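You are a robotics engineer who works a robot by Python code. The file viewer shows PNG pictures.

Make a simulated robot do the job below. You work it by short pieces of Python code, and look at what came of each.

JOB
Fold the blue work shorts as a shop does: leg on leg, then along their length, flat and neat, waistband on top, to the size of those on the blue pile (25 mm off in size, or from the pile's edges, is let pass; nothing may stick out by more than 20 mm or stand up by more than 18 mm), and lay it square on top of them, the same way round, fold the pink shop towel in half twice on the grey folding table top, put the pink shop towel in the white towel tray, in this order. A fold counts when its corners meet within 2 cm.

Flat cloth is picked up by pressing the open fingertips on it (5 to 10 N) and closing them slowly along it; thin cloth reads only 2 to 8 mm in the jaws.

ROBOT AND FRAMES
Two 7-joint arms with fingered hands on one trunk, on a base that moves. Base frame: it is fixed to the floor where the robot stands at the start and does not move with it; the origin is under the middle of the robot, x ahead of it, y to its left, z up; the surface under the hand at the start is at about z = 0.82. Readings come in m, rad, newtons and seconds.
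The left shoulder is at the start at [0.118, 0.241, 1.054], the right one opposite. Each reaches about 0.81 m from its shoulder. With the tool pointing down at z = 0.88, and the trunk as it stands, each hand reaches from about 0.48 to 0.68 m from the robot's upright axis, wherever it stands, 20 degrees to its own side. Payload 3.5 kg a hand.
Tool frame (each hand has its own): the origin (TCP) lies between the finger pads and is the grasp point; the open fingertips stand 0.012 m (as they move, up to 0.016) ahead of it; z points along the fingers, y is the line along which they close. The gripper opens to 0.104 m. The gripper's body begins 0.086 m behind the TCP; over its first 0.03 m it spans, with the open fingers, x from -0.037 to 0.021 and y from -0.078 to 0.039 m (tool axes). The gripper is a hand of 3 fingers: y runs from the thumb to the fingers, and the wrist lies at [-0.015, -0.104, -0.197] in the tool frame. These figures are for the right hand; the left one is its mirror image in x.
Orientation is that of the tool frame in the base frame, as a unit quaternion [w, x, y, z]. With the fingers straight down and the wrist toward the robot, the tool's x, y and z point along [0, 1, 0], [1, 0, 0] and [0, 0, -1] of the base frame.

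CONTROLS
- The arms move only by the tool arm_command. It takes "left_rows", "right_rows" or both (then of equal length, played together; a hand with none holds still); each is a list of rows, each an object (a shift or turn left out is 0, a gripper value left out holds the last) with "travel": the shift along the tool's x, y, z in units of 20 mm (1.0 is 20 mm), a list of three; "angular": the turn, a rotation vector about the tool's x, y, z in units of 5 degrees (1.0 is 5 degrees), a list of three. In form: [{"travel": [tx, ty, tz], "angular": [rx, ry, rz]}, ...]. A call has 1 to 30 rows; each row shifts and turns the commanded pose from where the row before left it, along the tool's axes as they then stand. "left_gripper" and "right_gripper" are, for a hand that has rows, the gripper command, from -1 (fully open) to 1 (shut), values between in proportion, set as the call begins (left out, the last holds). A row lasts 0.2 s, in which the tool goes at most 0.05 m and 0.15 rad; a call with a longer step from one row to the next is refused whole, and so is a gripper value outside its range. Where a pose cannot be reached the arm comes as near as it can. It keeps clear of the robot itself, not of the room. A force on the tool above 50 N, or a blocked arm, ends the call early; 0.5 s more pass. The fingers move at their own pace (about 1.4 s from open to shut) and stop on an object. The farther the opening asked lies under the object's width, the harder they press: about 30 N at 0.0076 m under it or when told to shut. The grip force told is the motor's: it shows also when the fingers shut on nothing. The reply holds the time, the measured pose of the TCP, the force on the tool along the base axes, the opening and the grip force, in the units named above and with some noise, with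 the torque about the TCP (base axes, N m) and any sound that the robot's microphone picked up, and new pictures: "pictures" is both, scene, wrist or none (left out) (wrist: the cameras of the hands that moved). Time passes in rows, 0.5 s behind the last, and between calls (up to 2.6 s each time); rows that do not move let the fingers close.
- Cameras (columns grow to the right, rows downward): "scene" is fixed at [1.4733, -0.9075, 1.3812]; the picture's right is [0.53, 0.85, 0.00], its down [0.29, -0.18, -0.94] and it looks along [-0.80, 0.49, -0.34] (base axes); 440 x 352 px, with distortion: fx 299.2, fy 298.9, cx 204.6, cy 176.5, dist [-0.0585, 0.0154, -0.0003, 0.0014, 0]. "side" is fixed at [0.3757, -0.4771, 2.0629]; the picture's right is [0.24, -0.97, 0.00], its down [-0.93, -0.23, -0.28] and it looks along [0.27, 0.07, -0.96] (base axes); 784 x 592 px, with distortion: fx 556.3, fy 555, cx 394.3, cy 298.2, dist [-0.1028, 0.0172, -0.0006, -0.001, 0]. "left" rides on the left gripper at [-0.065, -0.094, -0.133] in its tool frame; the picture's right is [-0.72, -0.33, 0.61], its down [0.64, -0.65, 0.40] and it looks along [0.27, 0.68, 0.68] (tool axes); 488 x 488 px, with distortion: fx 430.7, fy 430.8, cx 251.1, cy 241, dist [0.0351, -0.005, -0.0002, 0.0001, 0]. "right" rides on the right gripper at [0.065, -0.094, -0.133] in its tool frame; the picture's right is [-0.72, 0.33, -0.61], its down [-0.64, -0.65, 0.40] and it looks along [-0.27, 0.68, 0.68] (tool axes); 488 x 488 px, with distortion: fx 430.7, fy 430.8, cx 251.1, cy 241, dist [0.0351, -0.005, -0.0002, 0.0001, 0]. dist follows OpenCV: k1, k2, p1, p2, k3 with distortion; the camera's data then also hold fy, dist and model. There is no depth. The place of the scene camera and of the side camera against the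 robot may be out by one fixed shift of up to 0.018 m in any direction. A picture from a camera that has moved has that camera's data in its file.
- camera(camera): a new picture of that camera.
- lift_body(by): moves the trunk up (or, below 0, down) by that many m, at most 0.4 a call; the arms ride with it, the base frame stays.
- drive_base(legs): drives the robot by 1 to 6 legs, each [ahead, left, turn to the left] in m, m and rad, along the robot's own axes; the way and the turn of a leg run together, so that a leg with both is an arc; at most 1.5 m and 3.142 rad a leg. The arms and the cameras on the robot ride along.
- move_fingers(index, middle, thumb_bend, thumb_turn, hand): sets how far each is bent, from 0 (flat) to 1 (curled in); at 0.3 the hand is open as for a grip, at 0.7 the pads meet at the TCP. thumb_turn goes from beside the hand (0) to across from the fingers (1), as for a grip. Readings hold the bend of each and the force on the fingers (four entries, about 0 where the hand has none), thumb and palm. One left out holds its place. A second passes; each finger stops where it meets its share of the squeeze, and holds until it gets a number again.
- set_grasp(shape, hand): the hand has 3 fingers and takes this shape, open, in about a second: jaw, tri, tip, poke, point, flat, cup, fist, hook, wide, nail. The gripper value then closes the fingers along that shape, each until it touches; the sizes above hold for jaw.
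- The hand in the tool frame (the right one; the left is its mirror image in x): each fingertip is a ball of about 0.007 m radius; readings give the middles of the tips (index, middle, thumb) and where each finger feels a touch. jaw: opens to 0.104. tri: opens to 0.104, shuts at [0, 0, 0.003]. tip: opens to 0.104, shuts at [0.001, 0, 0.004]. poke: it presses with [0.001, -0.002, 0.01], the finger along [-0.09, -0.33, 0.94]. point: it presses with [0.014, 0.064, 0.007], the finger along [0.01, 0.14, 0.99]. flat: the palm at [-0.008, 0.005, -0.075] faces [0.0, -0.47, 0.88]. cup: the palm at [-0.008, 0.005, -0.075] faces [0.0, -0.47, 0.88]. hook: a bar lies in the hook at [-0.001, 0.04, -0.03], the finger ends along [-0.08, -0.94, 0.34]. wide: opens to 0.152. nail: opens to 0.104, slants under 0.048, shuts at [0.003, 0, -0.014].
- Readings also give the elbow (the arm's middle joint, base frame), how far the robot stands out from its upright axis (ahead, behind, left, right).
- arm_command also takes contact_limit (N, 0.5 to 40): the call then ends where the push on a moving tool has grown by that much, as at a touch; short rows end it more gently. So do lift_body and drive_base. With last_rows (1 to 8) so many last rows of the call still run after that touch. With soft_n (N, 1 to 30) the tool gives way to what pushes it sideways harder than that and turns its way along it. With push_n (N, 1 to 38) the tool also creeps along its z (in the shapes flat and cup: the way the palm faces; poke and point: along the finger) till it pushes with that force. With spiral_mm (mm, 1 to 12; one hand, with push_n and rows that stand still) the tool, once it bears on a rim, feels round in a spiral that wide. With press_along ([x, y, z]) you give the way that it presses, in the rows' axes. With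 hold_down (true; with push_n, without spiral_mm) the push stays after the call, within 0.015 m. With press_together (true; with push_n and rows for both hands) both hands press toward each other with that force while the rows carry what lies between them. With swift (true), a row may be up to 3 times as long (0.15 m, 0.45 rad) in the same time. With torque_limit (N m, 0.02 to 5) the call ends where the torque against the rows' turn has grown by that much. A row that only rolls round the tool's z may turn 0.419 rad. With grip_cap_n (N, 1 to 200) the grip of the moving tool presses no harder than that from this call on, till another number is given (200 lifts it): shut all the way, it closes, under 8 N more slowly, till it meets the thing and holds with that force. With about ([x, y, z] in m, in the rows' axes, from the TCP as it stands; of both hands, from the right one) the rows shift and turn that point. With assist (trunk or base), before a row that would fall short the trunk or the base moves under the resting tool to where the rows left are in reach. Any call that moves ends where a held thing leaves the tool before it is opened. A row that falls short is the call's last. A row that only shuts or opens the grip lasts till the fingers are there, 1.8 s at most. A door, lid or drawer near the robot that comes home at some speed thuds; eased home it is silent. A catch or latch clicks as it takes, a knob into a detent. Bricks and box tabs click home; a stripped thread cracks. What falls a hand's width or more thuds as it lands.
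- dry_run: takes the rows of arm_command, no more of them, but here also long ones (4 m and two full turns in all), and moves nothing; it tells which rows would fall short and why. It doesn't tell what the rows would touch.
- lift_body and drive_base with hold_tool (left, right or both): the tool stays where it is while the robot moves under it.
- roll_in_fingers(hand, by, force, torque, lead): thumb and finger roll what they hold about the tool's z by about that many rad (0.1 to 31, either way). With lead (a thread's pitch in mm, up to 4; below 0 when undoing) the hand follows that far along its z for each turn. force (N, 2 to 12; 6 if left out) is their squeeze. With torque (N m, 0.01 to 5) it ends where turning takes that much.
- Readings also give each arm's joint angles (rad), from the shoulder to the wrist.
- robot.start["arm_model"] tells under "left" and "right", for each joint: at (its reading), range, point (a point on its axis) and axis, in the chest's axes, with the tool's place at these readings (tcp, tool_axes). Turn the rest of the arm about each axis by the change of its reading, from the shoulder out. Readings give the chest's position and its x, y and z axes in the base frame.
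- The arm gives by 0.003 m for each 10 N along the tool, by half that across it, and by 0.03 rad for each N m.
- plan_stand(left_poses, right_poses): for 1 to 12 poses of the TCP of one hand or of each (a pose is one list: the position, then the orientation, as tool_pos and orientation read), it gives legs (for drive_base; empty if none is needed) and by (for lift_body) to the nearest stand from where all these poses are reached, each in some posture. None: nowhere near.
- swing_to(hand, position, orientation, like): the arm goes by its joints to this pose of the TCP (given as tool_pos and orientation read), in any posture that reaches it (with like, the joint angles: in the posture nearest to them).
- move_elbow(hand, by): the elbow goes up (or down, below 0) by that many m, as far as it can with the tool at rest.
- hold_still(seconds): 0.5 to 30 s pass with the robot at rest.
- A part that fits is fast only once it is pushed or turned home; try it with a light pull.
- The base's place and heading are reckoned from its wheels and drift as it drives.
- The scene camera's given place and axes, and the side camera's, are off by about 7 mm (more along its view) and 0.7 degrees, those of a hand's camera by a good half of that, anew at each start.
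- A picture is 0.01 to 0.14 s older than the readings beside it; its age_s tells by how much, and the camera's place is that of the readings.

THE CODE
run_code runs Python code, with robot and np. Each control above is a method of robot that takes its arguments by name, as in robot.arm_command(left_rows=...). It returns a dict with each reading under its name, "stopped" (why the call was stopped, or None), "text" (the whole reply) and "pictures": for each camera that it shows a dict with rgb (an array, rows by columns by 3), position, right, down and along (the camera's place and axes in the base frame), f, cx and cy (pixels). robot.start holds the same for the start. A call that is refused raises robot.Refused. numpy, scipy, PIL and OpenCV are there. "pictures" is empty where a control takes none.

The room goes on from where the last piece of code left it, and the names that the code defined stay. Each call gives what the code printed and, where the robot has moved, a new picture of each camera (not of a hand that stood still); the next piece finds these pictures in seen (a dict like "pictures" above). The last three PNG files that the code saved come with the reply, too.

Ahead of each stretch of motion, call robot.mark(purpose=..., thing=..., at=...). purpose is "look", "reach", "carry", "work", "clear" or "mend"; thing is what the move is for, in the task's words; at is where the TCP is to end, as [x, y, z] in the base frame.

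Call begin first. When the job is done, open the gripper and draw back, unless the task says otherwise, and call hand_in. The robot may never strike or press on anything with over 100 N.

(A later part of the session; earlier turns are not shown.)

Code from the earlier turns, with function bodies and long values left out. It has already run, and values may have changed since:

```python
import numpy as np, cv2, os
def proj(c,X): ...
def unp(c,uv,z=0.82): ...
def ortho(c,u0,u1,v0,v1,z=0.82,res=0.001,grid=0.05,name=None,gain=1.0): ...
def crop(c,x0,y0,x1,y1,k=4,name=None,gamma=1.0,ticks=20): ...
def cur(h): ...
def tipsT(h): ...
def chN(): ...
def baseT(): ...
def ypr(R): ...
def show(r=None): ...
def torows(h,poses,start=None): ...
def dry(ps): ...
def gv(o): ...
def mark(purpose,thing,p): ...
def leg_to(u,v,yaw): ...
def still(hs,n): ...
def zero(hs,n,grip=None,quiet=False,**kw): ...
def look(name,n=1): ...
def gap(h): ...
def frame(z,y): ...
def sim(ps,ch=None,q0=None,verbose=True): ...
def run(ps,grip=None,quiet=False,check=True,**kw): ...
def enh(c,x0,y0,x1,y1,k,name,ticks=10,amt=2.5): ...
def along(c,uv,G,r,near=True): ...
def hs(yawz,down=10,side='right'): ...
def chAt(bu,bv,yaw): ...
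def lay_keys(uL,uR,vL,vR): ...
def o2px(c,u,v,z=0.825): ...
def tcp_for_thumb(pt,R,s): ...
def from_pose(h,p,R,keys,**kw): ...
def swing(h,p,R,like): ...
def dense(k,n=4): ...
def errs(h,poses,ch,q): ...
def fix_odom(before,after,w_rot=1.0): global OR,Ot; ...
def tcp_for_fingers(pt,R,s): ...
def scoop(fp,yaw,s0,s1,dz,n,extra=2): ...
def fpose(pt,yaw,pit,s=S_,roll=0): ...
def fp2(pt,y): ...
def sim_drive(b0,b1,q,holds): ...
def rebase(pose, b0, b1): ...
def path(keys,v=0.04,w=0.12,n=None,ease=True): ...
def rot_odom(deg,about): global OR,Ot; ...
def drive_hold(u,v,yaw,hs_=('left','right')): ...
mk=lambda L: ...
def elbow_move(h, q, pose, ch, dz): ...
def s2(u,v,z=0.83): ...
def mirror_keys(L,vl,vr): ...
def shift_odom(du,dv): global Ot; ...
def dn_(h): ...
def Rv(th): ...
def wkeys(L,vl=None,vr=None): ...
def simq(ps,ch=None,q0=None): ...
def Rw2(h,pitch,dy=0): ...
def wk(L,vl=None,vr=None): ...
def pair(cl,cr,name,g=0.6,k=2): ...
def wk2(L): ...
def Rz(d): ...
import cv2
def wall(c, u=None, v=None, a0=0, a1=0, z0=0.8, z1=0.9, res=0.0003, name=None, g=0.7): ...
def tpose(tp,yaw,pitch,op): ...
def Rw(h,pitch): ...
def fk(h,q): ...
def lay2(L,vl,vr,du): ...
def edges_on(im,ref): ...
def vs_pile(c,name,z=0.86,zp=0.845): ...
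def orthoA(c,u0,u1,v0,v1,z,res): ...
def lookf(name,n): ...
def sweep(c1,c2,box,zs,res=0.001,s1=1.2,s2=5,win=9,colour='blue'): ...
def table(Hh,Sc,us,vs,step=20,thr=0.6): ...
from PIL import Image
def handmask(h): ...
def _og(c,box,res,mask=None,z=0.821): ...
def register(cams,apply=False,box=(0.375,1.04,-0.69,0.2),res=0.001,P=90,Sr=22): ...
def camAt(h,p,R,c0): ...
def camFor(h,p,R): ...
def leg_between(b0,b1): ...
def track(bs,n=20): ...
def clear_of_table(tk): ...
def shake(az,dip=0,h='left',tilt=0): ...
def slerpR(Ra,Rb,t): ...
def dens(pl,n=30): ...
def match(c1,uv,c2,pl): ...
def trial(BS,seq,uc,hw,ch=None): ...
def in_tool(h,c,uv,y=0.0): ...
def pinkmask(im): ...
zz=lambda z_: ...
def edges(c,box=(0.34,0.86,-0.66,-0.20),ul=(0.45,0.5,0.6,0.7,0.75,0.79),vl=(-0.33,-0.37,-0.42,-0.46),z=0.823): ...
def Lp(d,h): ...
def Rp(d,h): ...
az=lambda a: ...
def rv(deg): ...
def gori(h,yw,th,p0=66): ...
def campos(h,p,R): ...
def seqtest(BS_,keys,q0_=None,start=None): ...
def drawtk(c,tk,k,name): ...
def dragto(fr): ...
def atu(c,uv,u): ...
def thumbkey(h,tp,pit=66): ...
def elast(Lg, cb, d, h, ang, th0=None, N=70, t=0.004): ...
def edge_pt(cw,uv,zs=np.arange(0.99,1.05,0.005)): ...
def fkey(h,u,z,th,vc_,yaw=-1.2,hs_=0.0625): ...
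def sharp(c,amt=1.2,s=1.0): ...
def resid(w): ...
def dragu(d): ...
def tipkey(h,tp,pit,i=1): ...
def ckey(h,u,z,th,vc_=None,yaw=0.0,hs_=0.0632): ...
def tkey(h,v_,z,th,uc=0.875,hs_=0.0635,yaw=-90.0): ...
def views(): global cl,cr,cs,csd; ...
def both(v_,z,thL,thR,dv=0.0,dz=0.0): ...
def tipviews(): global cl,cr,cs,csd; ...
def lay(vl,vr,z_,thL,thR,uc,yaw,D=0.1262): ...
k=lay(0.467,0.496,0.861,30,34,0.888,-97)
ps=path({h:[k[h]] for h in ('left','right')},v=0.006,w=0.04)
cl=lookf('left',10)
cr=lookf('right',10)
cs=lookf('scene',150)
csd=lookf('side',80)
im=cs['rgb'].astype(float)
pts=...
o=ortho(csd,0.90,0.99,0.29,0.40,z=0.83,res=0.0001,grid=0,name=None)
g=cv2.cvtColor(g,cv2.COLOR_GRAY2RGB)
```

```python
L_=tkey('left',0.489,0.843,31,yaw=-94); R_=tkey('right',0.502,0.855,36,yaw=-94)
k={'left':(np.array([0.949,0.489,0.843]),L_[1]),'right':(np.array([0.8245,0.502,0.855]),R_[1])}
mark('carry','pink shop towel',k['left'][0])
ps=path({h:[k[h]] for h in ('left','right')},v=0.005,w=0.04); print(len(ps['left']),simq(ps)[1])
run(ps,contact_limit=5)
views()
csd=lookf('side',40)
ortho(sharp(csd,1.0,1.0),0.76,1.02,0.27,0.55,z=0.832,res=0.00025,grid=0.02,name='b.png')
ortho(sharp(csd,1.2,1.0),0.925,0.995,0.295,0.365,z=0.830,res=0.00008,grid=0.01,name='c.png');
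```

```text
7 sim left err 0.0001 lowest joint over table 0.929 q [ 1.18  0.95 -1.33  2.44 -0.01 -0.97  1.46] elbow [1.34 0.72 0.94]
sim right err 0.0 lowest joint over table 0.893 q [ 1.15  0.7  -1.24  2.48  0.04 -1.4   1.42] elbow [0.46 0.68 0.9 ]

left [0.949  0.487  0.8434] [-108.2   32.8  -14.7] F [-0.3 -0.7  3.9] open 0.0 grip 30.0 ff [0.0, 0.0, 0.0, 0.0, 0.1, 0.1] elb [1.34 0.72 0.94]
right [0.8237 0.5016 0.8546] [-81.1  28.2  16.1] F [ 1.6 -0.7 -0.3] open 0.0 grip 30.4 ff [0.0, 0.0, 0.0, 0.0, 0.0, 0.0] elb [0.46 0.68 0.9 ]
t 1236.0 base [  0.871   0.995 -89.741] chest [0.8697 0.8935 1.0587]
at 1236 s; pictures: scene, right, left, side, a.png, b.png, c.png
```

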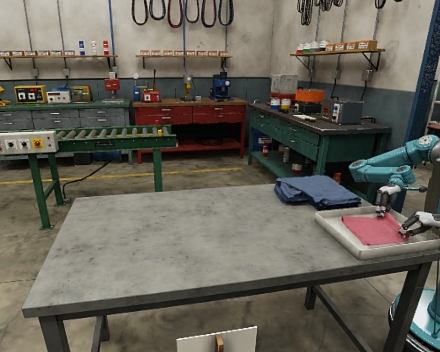

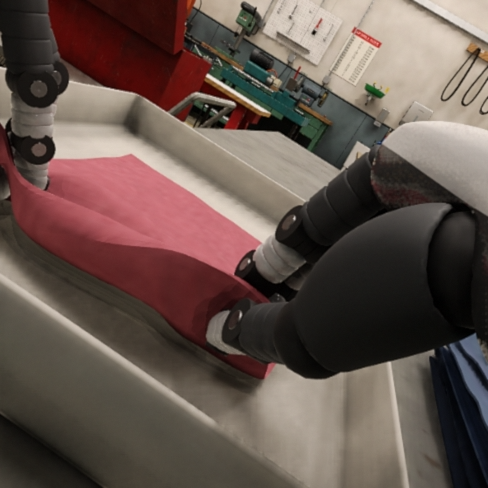

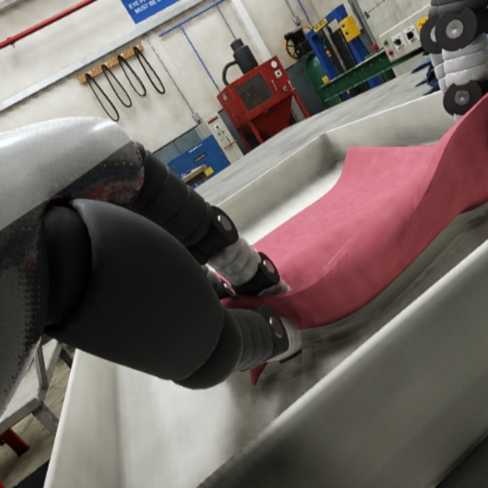

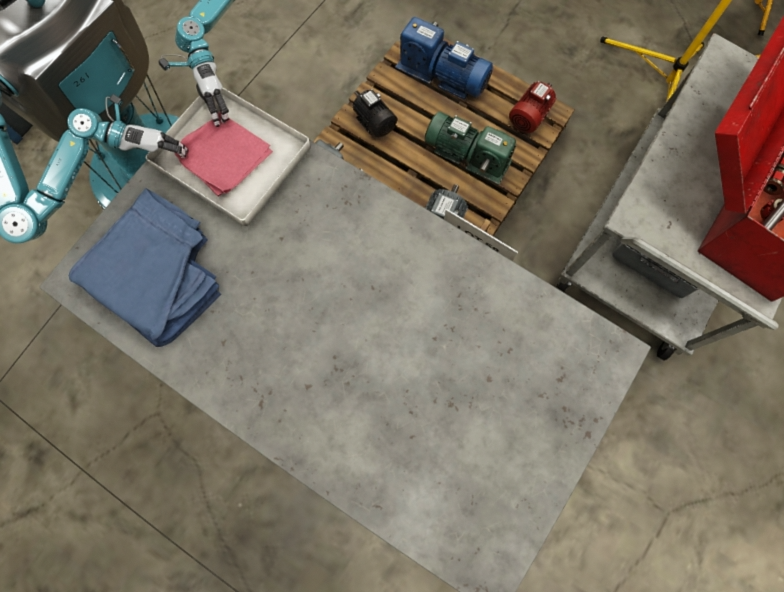

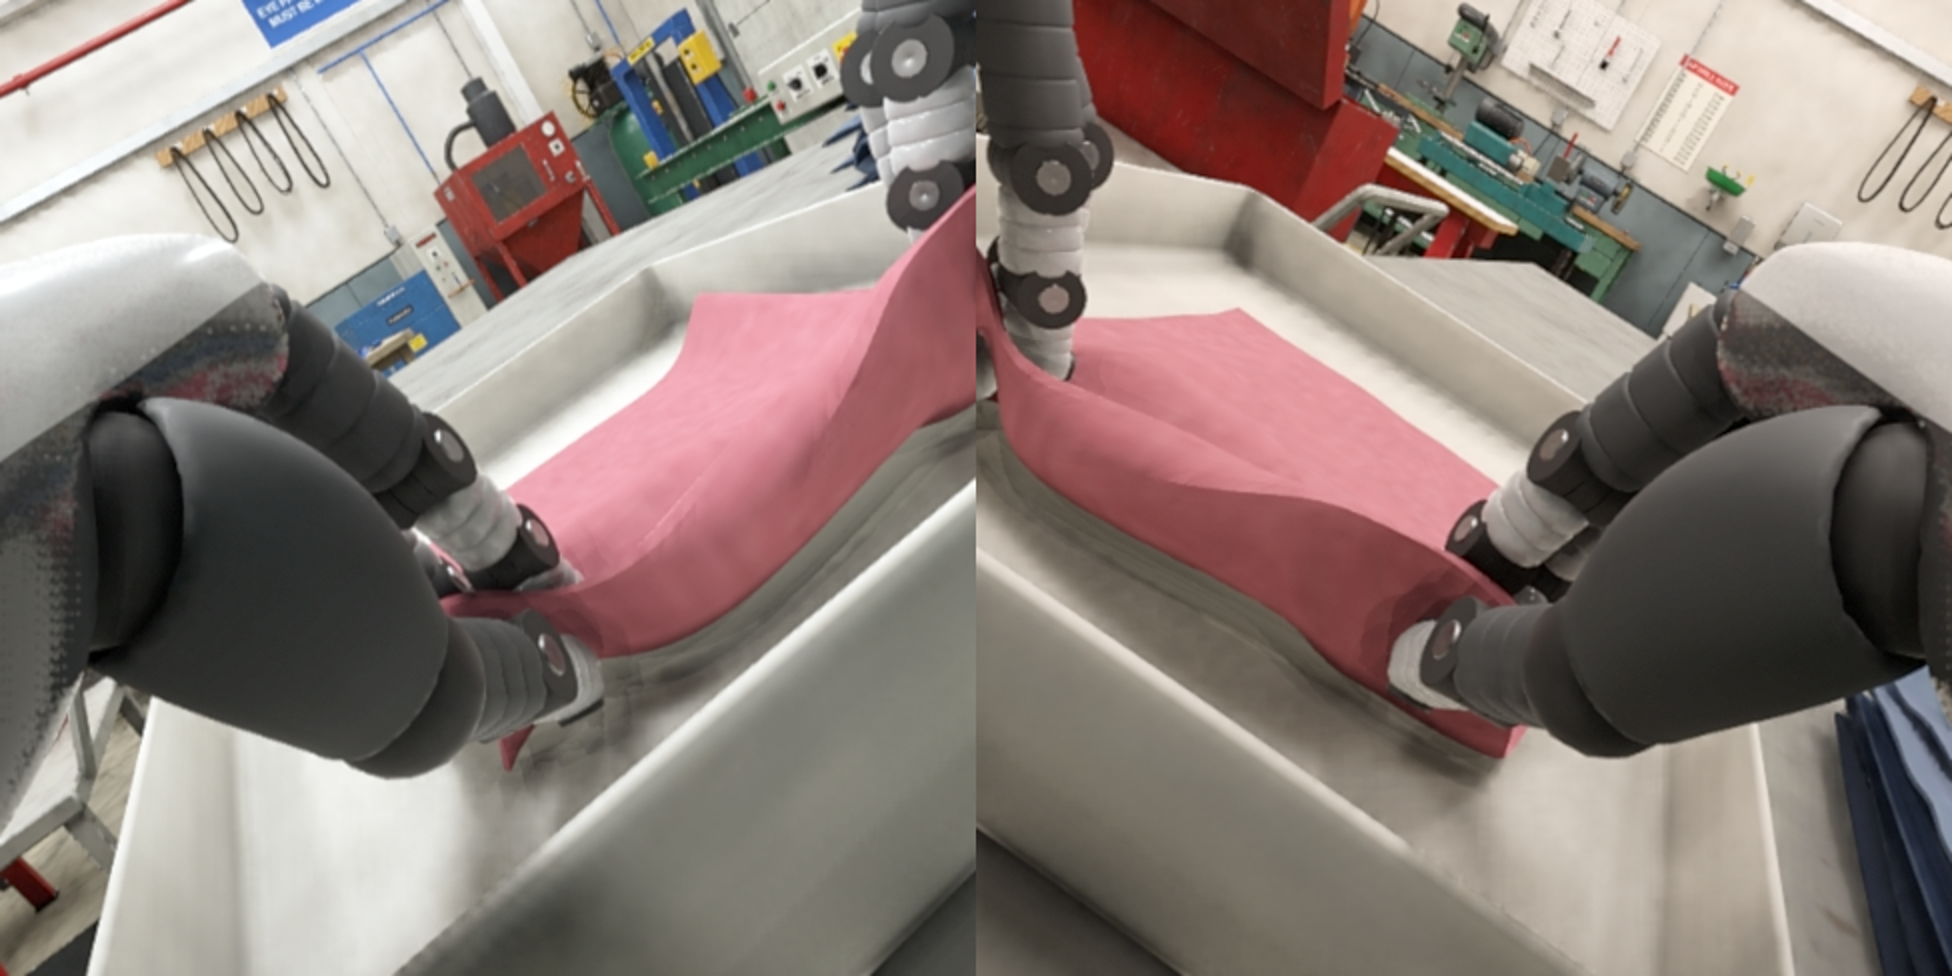

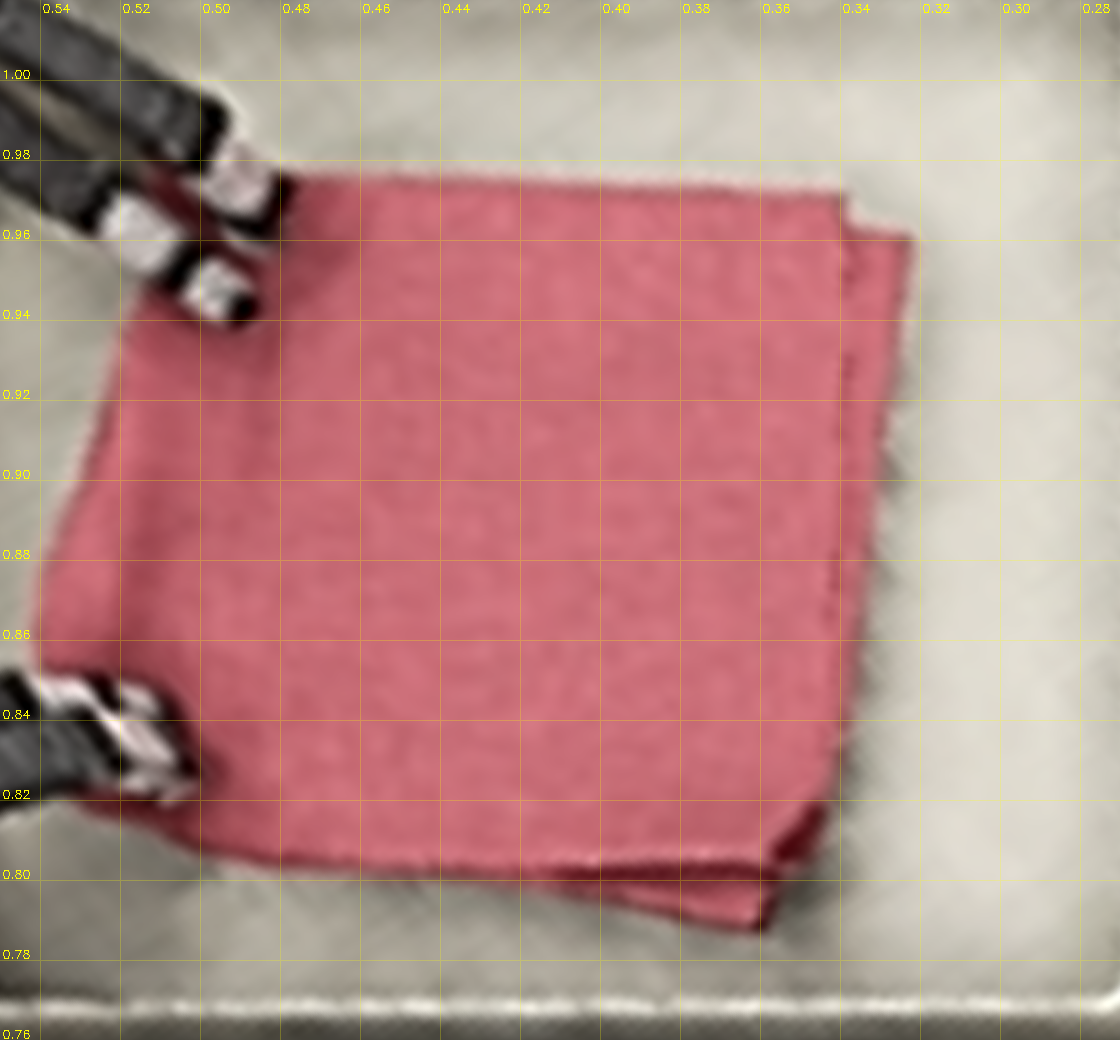

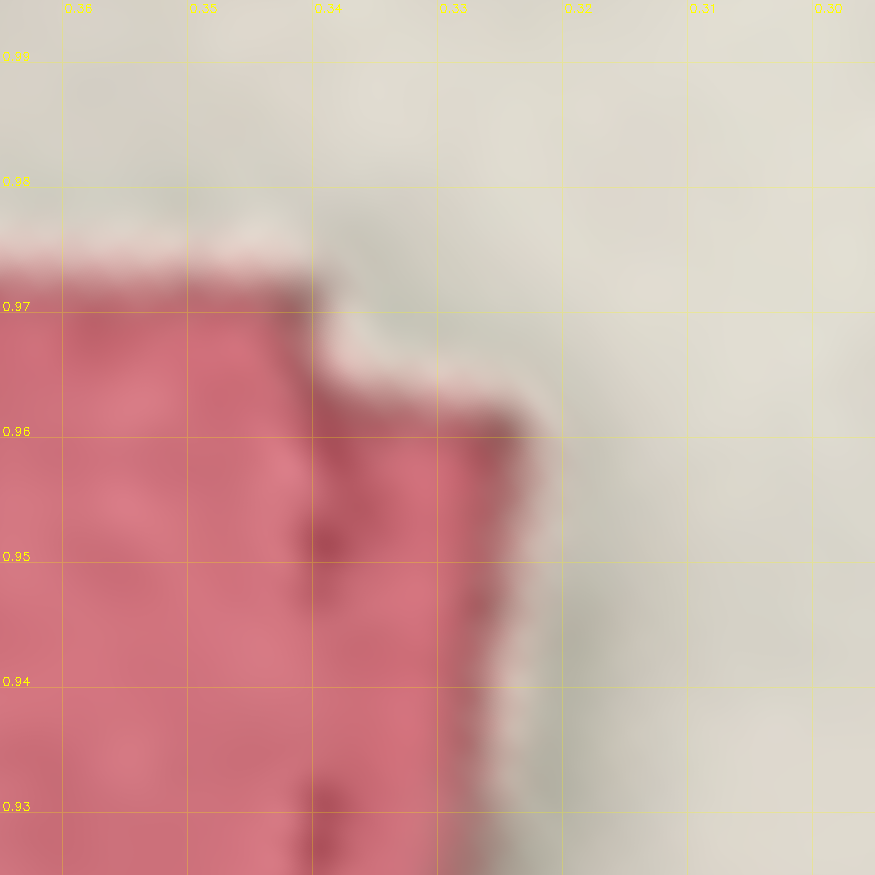

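```python
RL=lambda th,yaw=-94: tkey('left',0,0,th,yaw=yaw)[1]
keys=[(np.array([0.950,0.491,0.859]),RL(38)),(np.array([0.953,0.500,0.862]),RL(42)),(np.array([0.966,0.498,0.898]),RL(42))]
mark('clear','pink shop towel',keys[-1][0])
# own timing: rise in step with the opening thumb
P0,Rr=cur('left')
seq=[]
for f_ in (0.15,0.4,0.7,1.0): seq.append((P0+(keys[0][0]-P0)*f_,slerpR(Rr,keys[0][1],f_)))
for f_ in (0.5,1.0): seq.append((keys[0][0]+(keys[1][0]-keys[0][0])*f_,slerpR(keys[0][1],keys[1][1],f_)))
for f_ in (0.25,0.55,0.85,1.0): seq.append((keys[1][0]+(keys[2][0]-keys[1][0])*f_,keys[2][1]))
run({'left':seq},grip={'left':gv(0.06)})
print(tipsT('left').round(4))
views()
csd=lookf('side',30)
ortho(sharp(csd,1.0,1.0),0.76,1.02,0.28,0.56,z=0.832,res=0.00025,grid=0.02,name='b.png')
crop(sharp(cs,1.0,1.0),325,195,425,260,k=14,name='c.png',gamma=0.8,ticks=10)
```

```text
left [0.9672 0.4985 0.8963] [-106.4   21.7  -17.6] F [-0.7  0.9  0.3] open 0.0603 grip 0.0 ff [0.1, 0.0, 0.1, 0.0, 0.0, 0.0] elb [1.36 0.71 0.99]
right [0.8236 0.5014 0.8546] [-81.1  27.9  16.3] F [ 0.2  0.7 -0.3] open 0.0 grip 30.0 ff [0.0, 0.0, 0.1, 0.0, 0.0, 0.1] elb [0.46 0.68 0.9 ]
t 1238.4 base [  0.871   0.995 -89.741] chest [0.8687 0.8928 1.0572]
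[[0.9509 0.4666 0.9076]
 [0.9649 0.4601 0.9035]
 [0.9761 0.5327 0.8789]]
at 1238 s; pictures: scene, left, side, a.png, b.png, c.png
```

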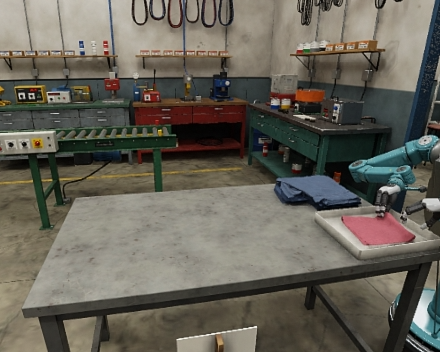

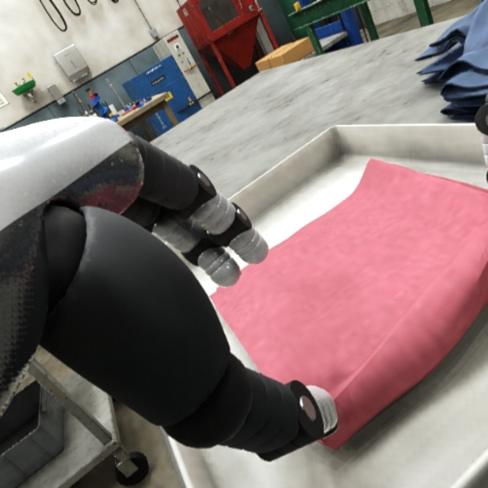

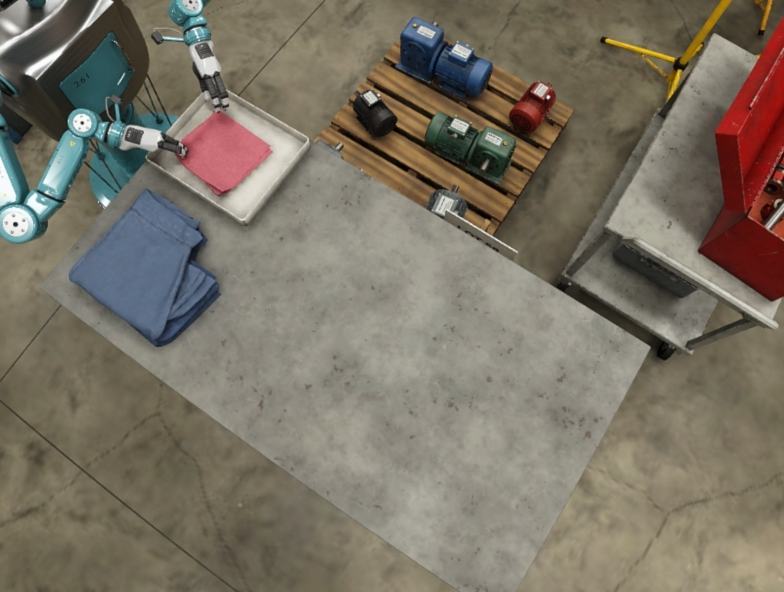

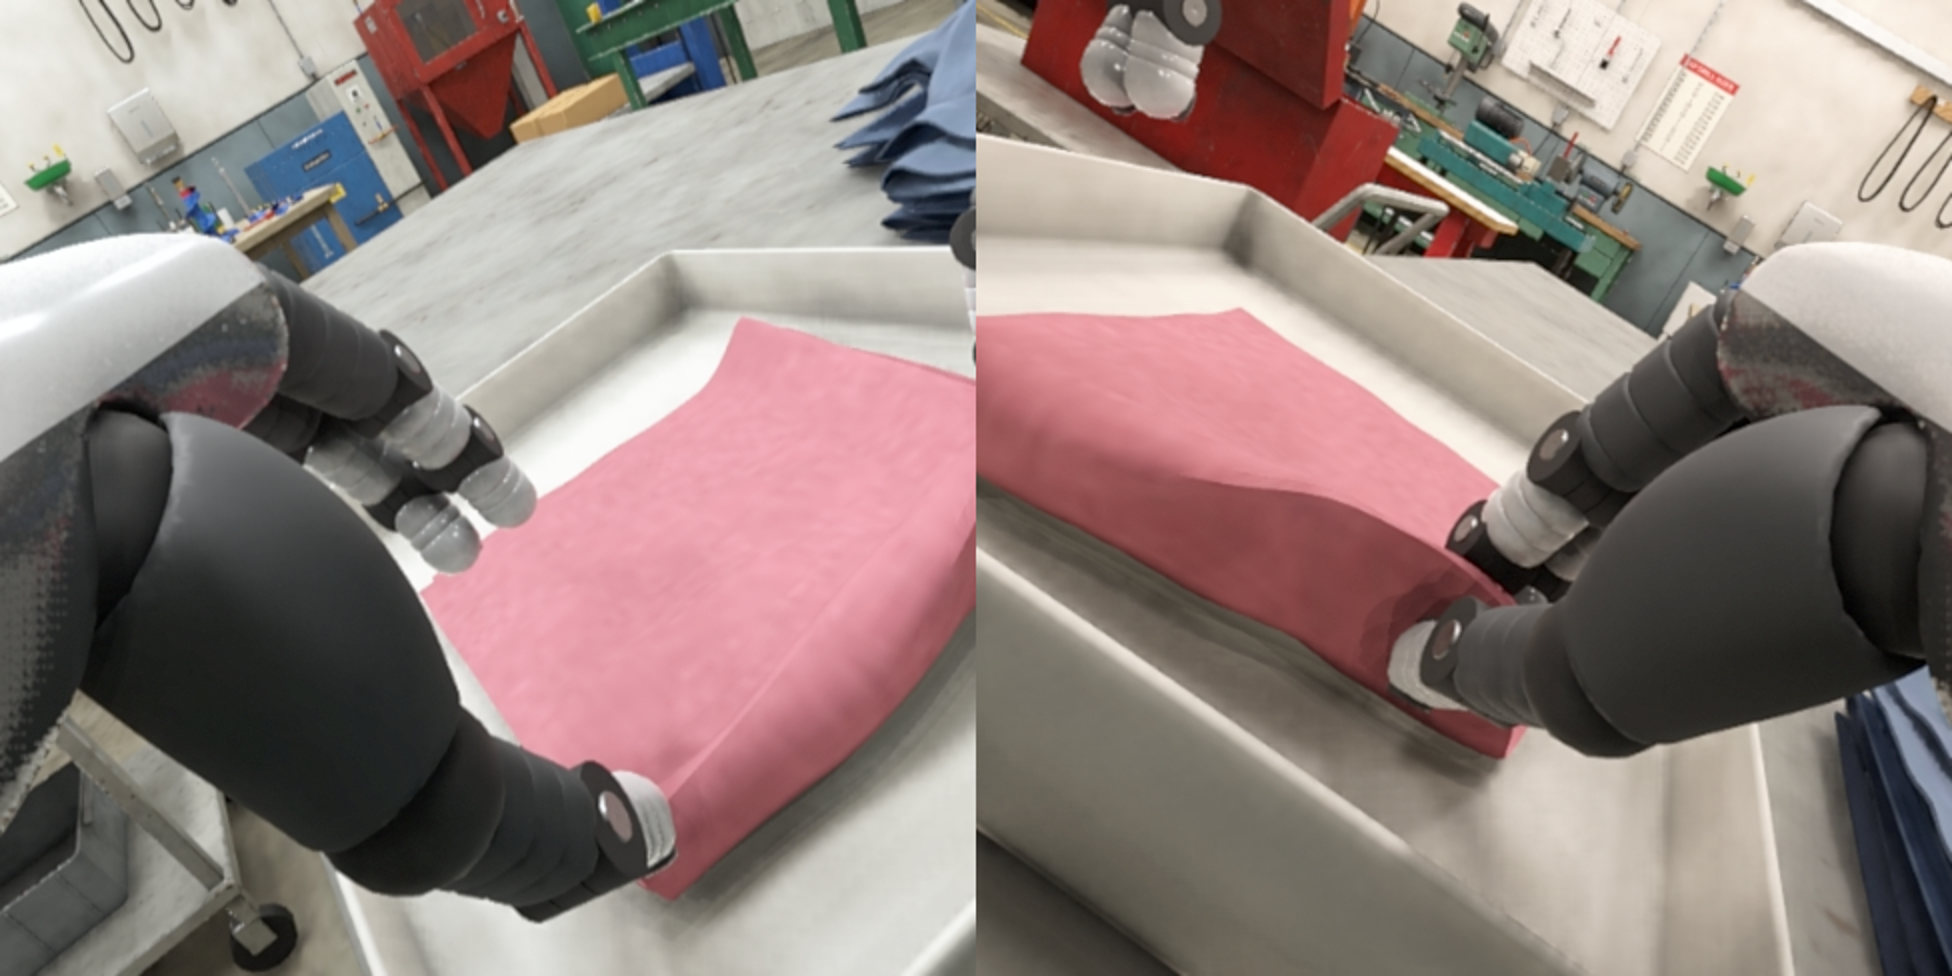

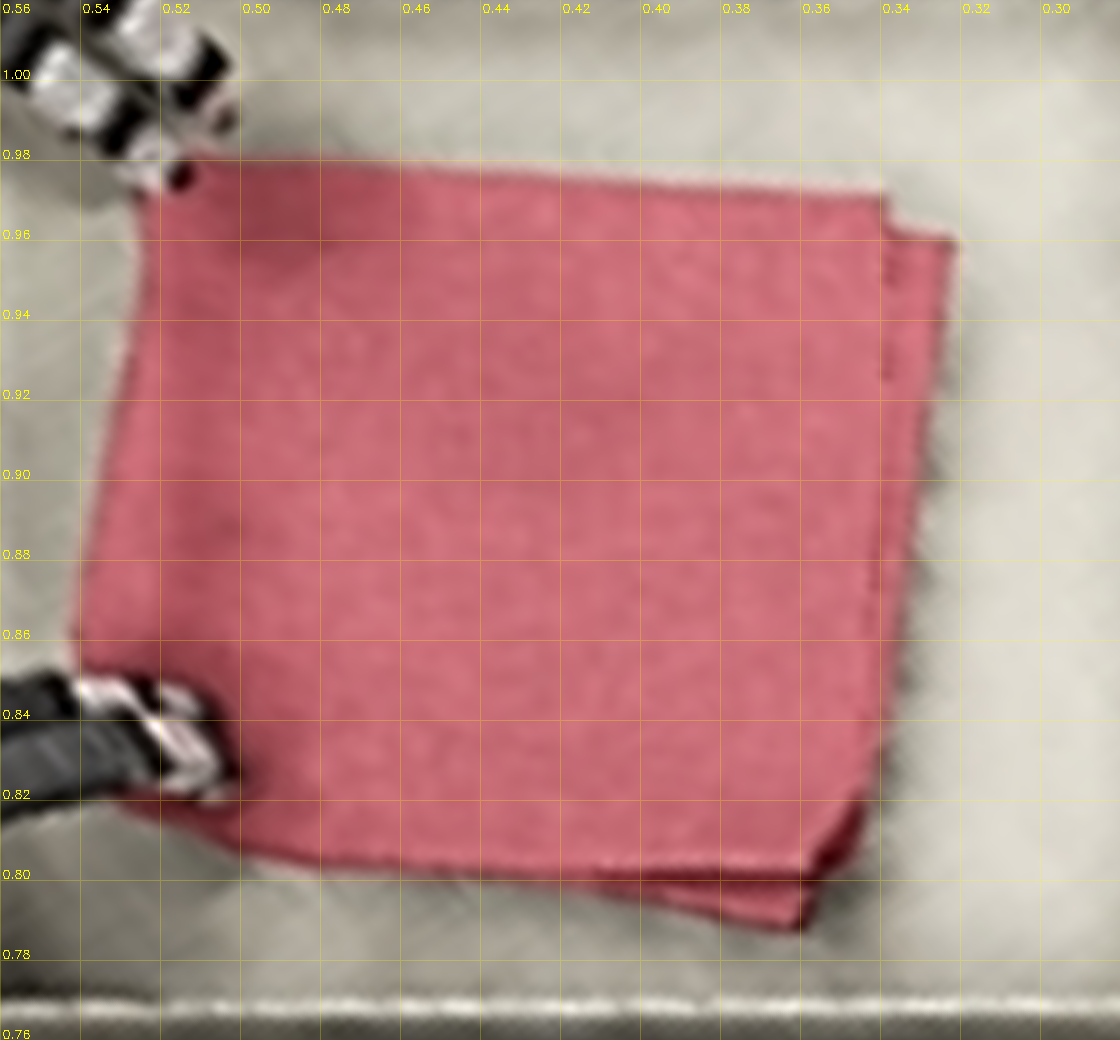

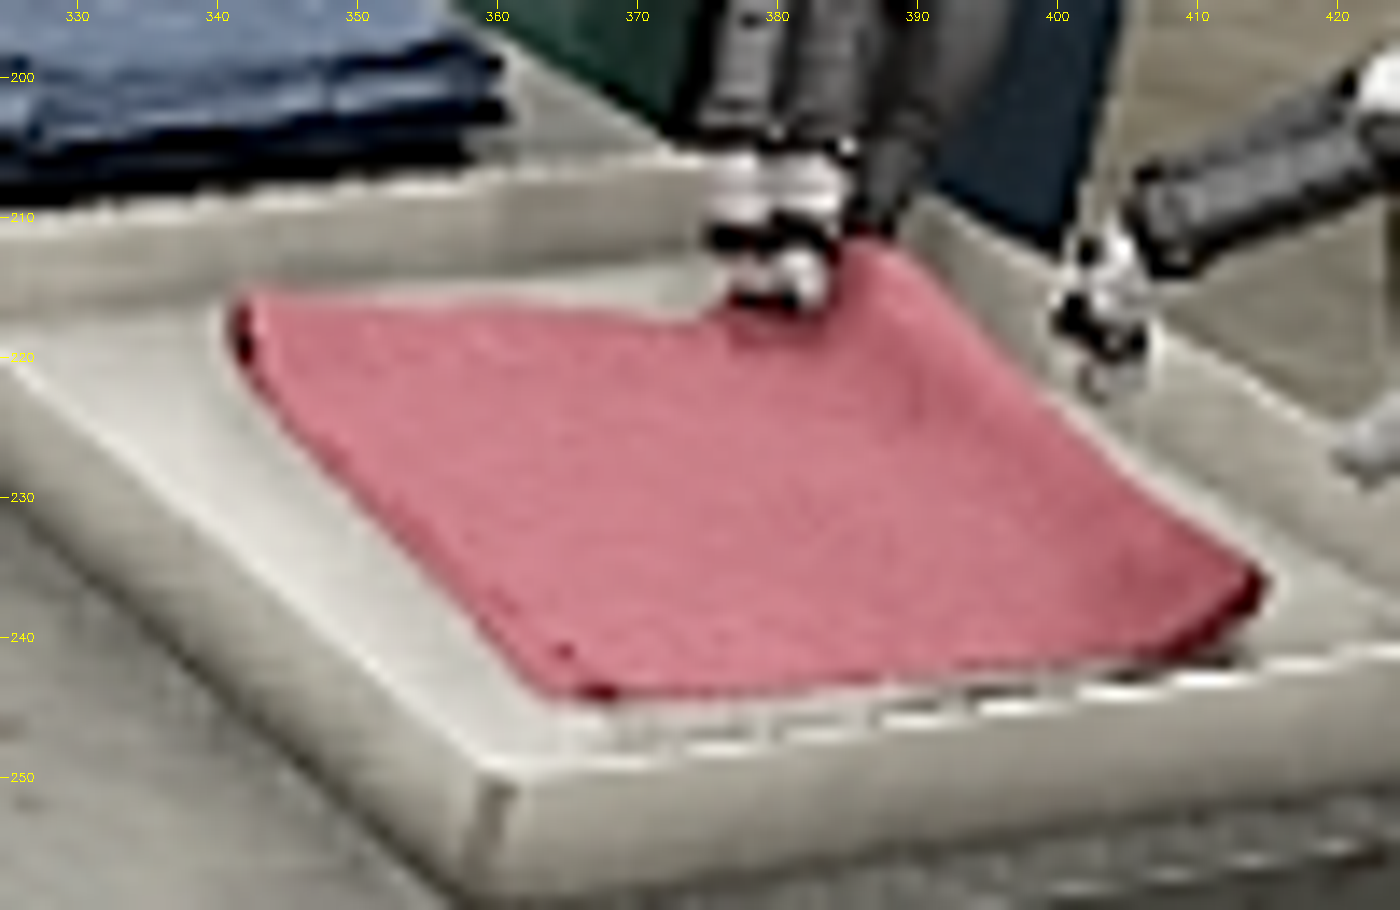

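```python
show()
p,R=cur('left'); th_t=(tipsT('left')[2]-p)@R; print('thumb in tool',th_t.round(4))
cl=lookf('left',8)
crop(cl,190,255,290,345,k=12,name='a.png',gamma=1.0,ticks=10)
print([unp(cl,np.array([(210.5,296.5)]),z_)[0].round(4) for z_ in (0.826,0.83,0.834)])
csd=lookf('side',40)
ortho(sharp(csd,1.2,1.0),0.925,0.995,0.295,0.365,z=0.830,res=0.00008,grid=0.01,name='b.png');
```

```text
left [0.9672 0.4985 0.8963] [-106.4   21.7  -17.6] F [-0.7  0.9  0.3] open 0.0603 grip 0.0 ff [0.1, 0.0, 0.1, 0.0, 0.0, 0.0] elb [1.36 0.71 0.99]
right [0.8236 0.5014 0.8546] [-81.1  27.9  16.3] F [ 0.2  0.7 -0.3] open 0.0 grip 30.0 ff [0.0, 0.0, 0.1, 0.0, 0.0, 0.1] elb [0.46 0.68 0.9 ]
t 1238.4 base [  0.871   0.995 -89.741] chest [0.8687 0.8928 1.0572]
thumb in tool [-0.0001 -0.0393  0.0033]
[array([0.9703, 0.3302, 0.826 ]), array([0.9707, 0.3377, 0.83  ]), array([0.9712, 0.3452, 0.834 ])]
at 1238 s; pictures: a.png, b.png
```

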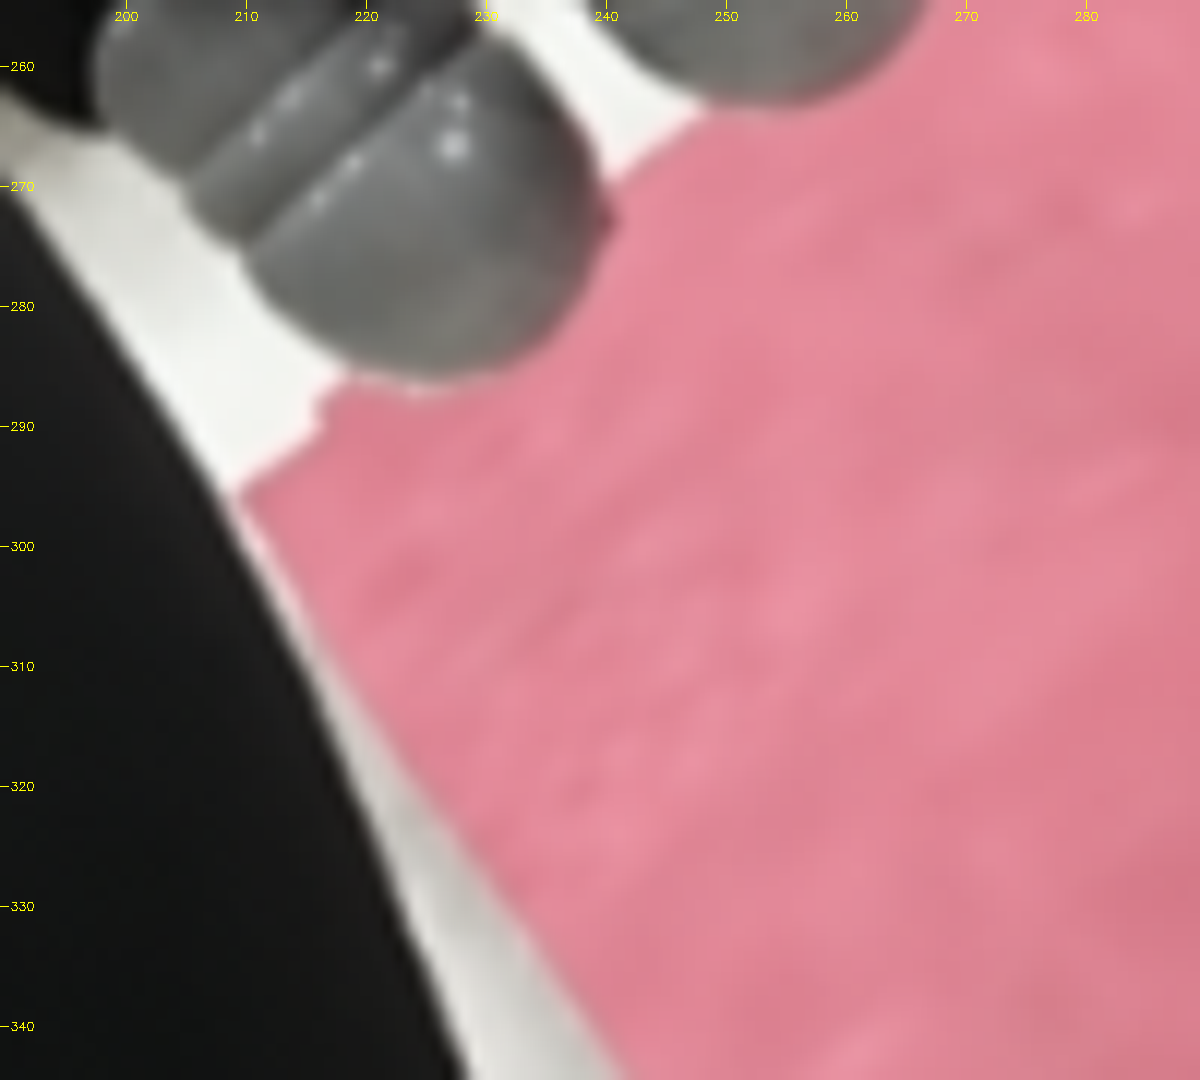

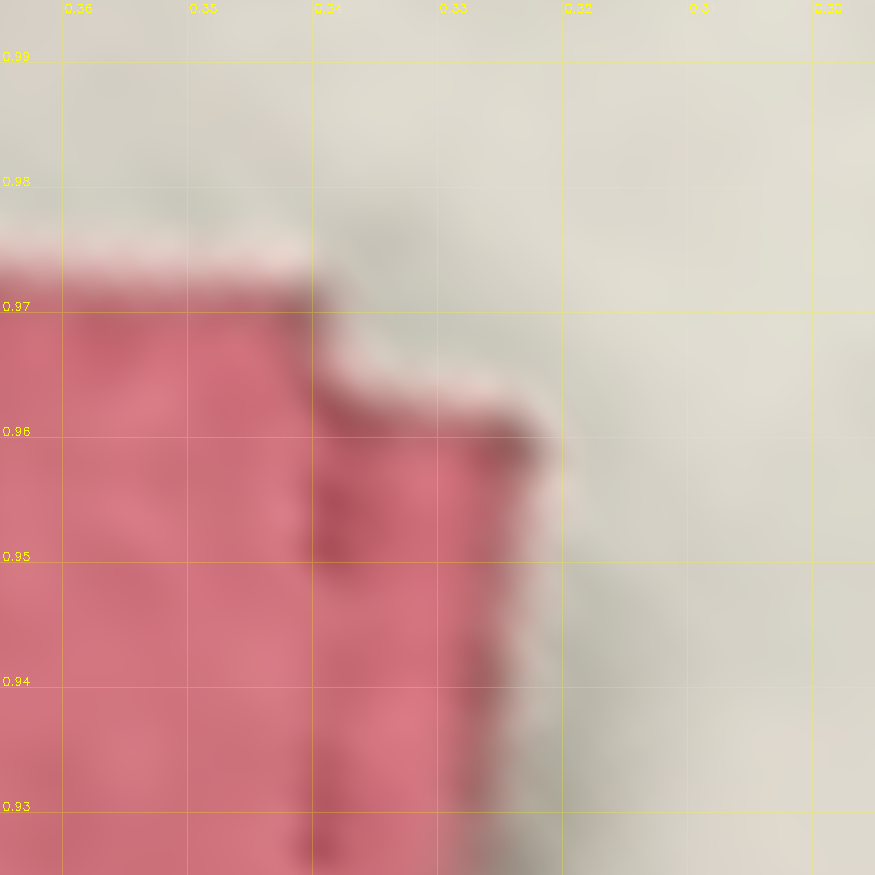

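```python
OPT=0.04
RT_=tkey('left',0,0,42,yaw=-108)[1]
def thp(pt,R=None,o=OPT):
    R=RT_ if R is None else R
    return (np.array(pt,float)-R@np.array([0,-(o/2+0.009),0.0035]),R)
kh=thp([0.971,0.344,0.846]); km=(thp([0.974,0.39,0.872])[0],slerpR(cur('left')[1],RT_,0.8))
print(kh[0].round(4),'cam',(kh[0]+RT_@np.array([-0.065,-0.094,-0.133])).round(3))
mark('mend','pink shop towel',thp([0.971,0.344,0.834])[0])
ps=path({'left':[km,kh]},v=0.02,w=0.08); print(len(ps['left']),simq(ps)[1])
run(ps,grip={'left':gv(OPT)})
print(tipsT('left').round(4))
cl=lookf('left',8); csd=lookf('side',20); cs=lookf('scene',20)
crop(cl,190,240,440,488,k=5,name='a.png',gamma=0.9,ticks=20)
ortho(sharp(csd,1.0,1.0),0.76,1.04,0.26,0.56,z=0.832,res=0.0003,grid=0.02,name='b.png');
```

```text
[0.9589 0.3213 0.8599] cam [1.012 0.454 0.961]
11 sim left err 0.0001 lowest joint over table 0.991 q [ 1.64  0.73 -1.46  1.56  1.4  -0.47  0.35] elbow [1.29 0.64 1.  ]

left [0.9599 0.3213 0.8613] [-119.8   21.7  -17.6] F [ 0.4 -0.8 -0.2] open 0.0411 grip 0.0 ff [0.1, 0.0, 0.0, 0.0, 0.0, 0.0] elb [1.29 0.64 1.  ]
right [0.8252 0.5025 0.8547] [-81.1  27.9  16.3] F [ 0.4 -0.6 -0.6] open 0.0 grip 30.3 ff [0.0, 0.1, 0.0, 0.0, 0.0, 0.0] elb [0.46 0.68 0.9 ]
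t 1240.9 base [  0.871   0.995 -89.741] chest [0.8687 0.8927 1.0568]
[[0.9409 0.3021 0.8695]
 [0.9549 0.2924 0.8647]
 [0.9711 0.3438 0.8481]]
at 1241 s; pictures: scene, left, side, a.png, b.png
```

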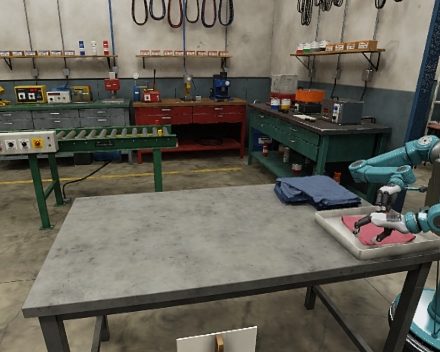

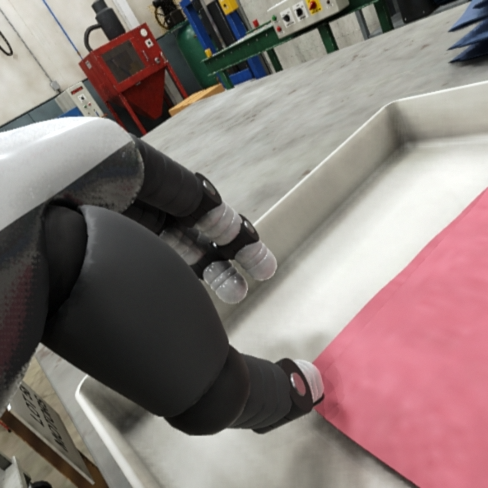

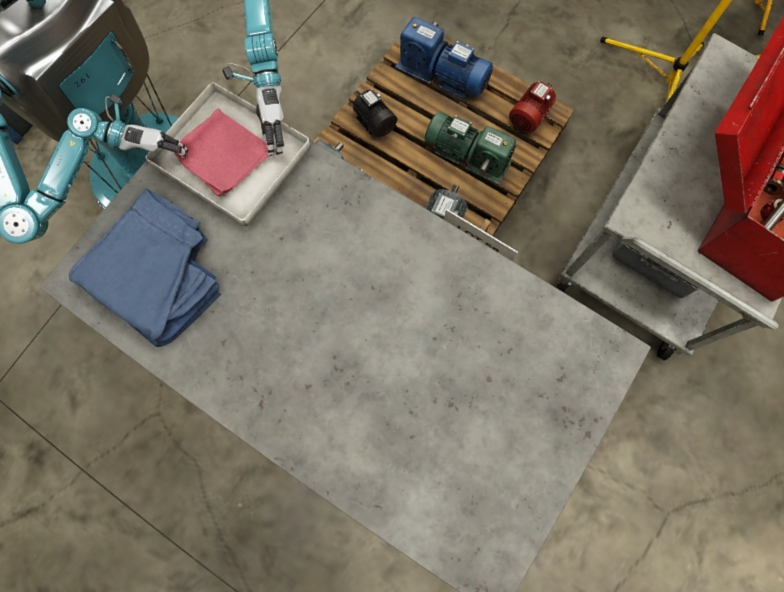

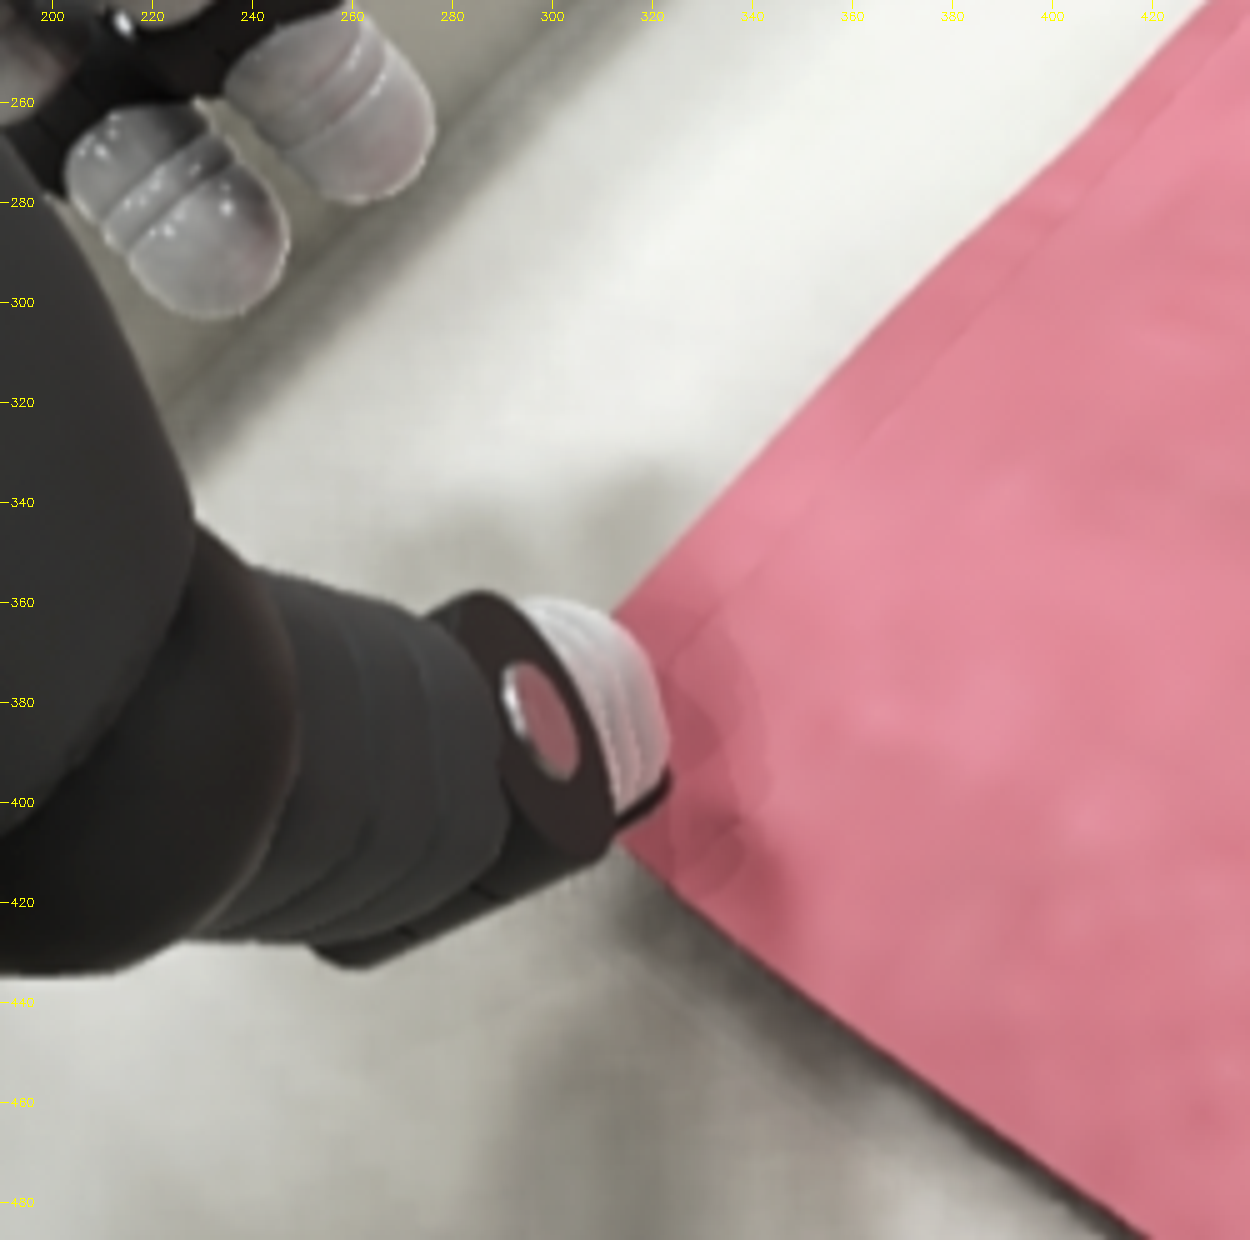

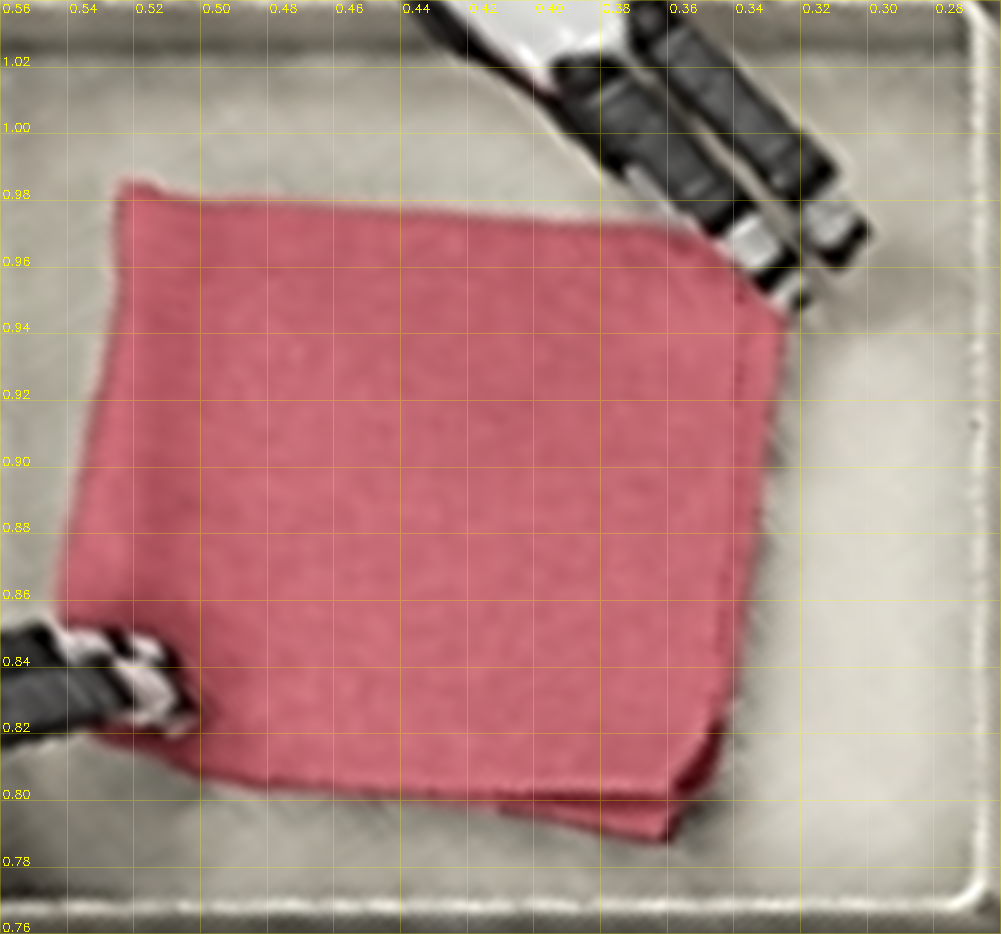

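```python
for uv in ((314,409),(335,427),(360,447),(419,488),(325,371),(370,320),(312,362),(380,290)):
    print(uv,[unp(cl,np.array([uv],float),z_)[0][:2].round(4).tolist() for z_ in (0.826,0.829,0.832)])
print(proj(cl,tipsT('left')).round(1))
```

```text
(314, 409) [[0.9716, 0.3406], [0.9726, 0.3432], [0.9736, 0.3458]]
(335, 427) [[0.9733, 0.3528], [0.9742, 0.3551], [0.9752, 0.3575]]
(360, 447) [[0.9746, 0.3651], [0.9755, 0.3671], [0.9764, 0.3692]]
(419, 488) [[0.9755, 0.3873], [0.9764, 0.3888], [0.9773, 0.3904]]
(325, 371) [[0.9556, 0.3331], [0.957, 0.3359], [0.9584, 0.3387]]
(370, 320) [[0.925, 0.3346], [0.927, 0.3374], [0.9291, 0.3402]]
(312, 362) [[0.9545, 0.3243], [0.9559, 0.3273], [0.9573, 0.3303]]
(380, 290) [[0.9072, 0.328], [0.9097, 0.3309], [0.9121, 0.3338]]
[[256.  257.8]
 [227.7 282.9]
 [295.9 372.9]]
at 1241 s; pictures: none, as the robot has not moved
```

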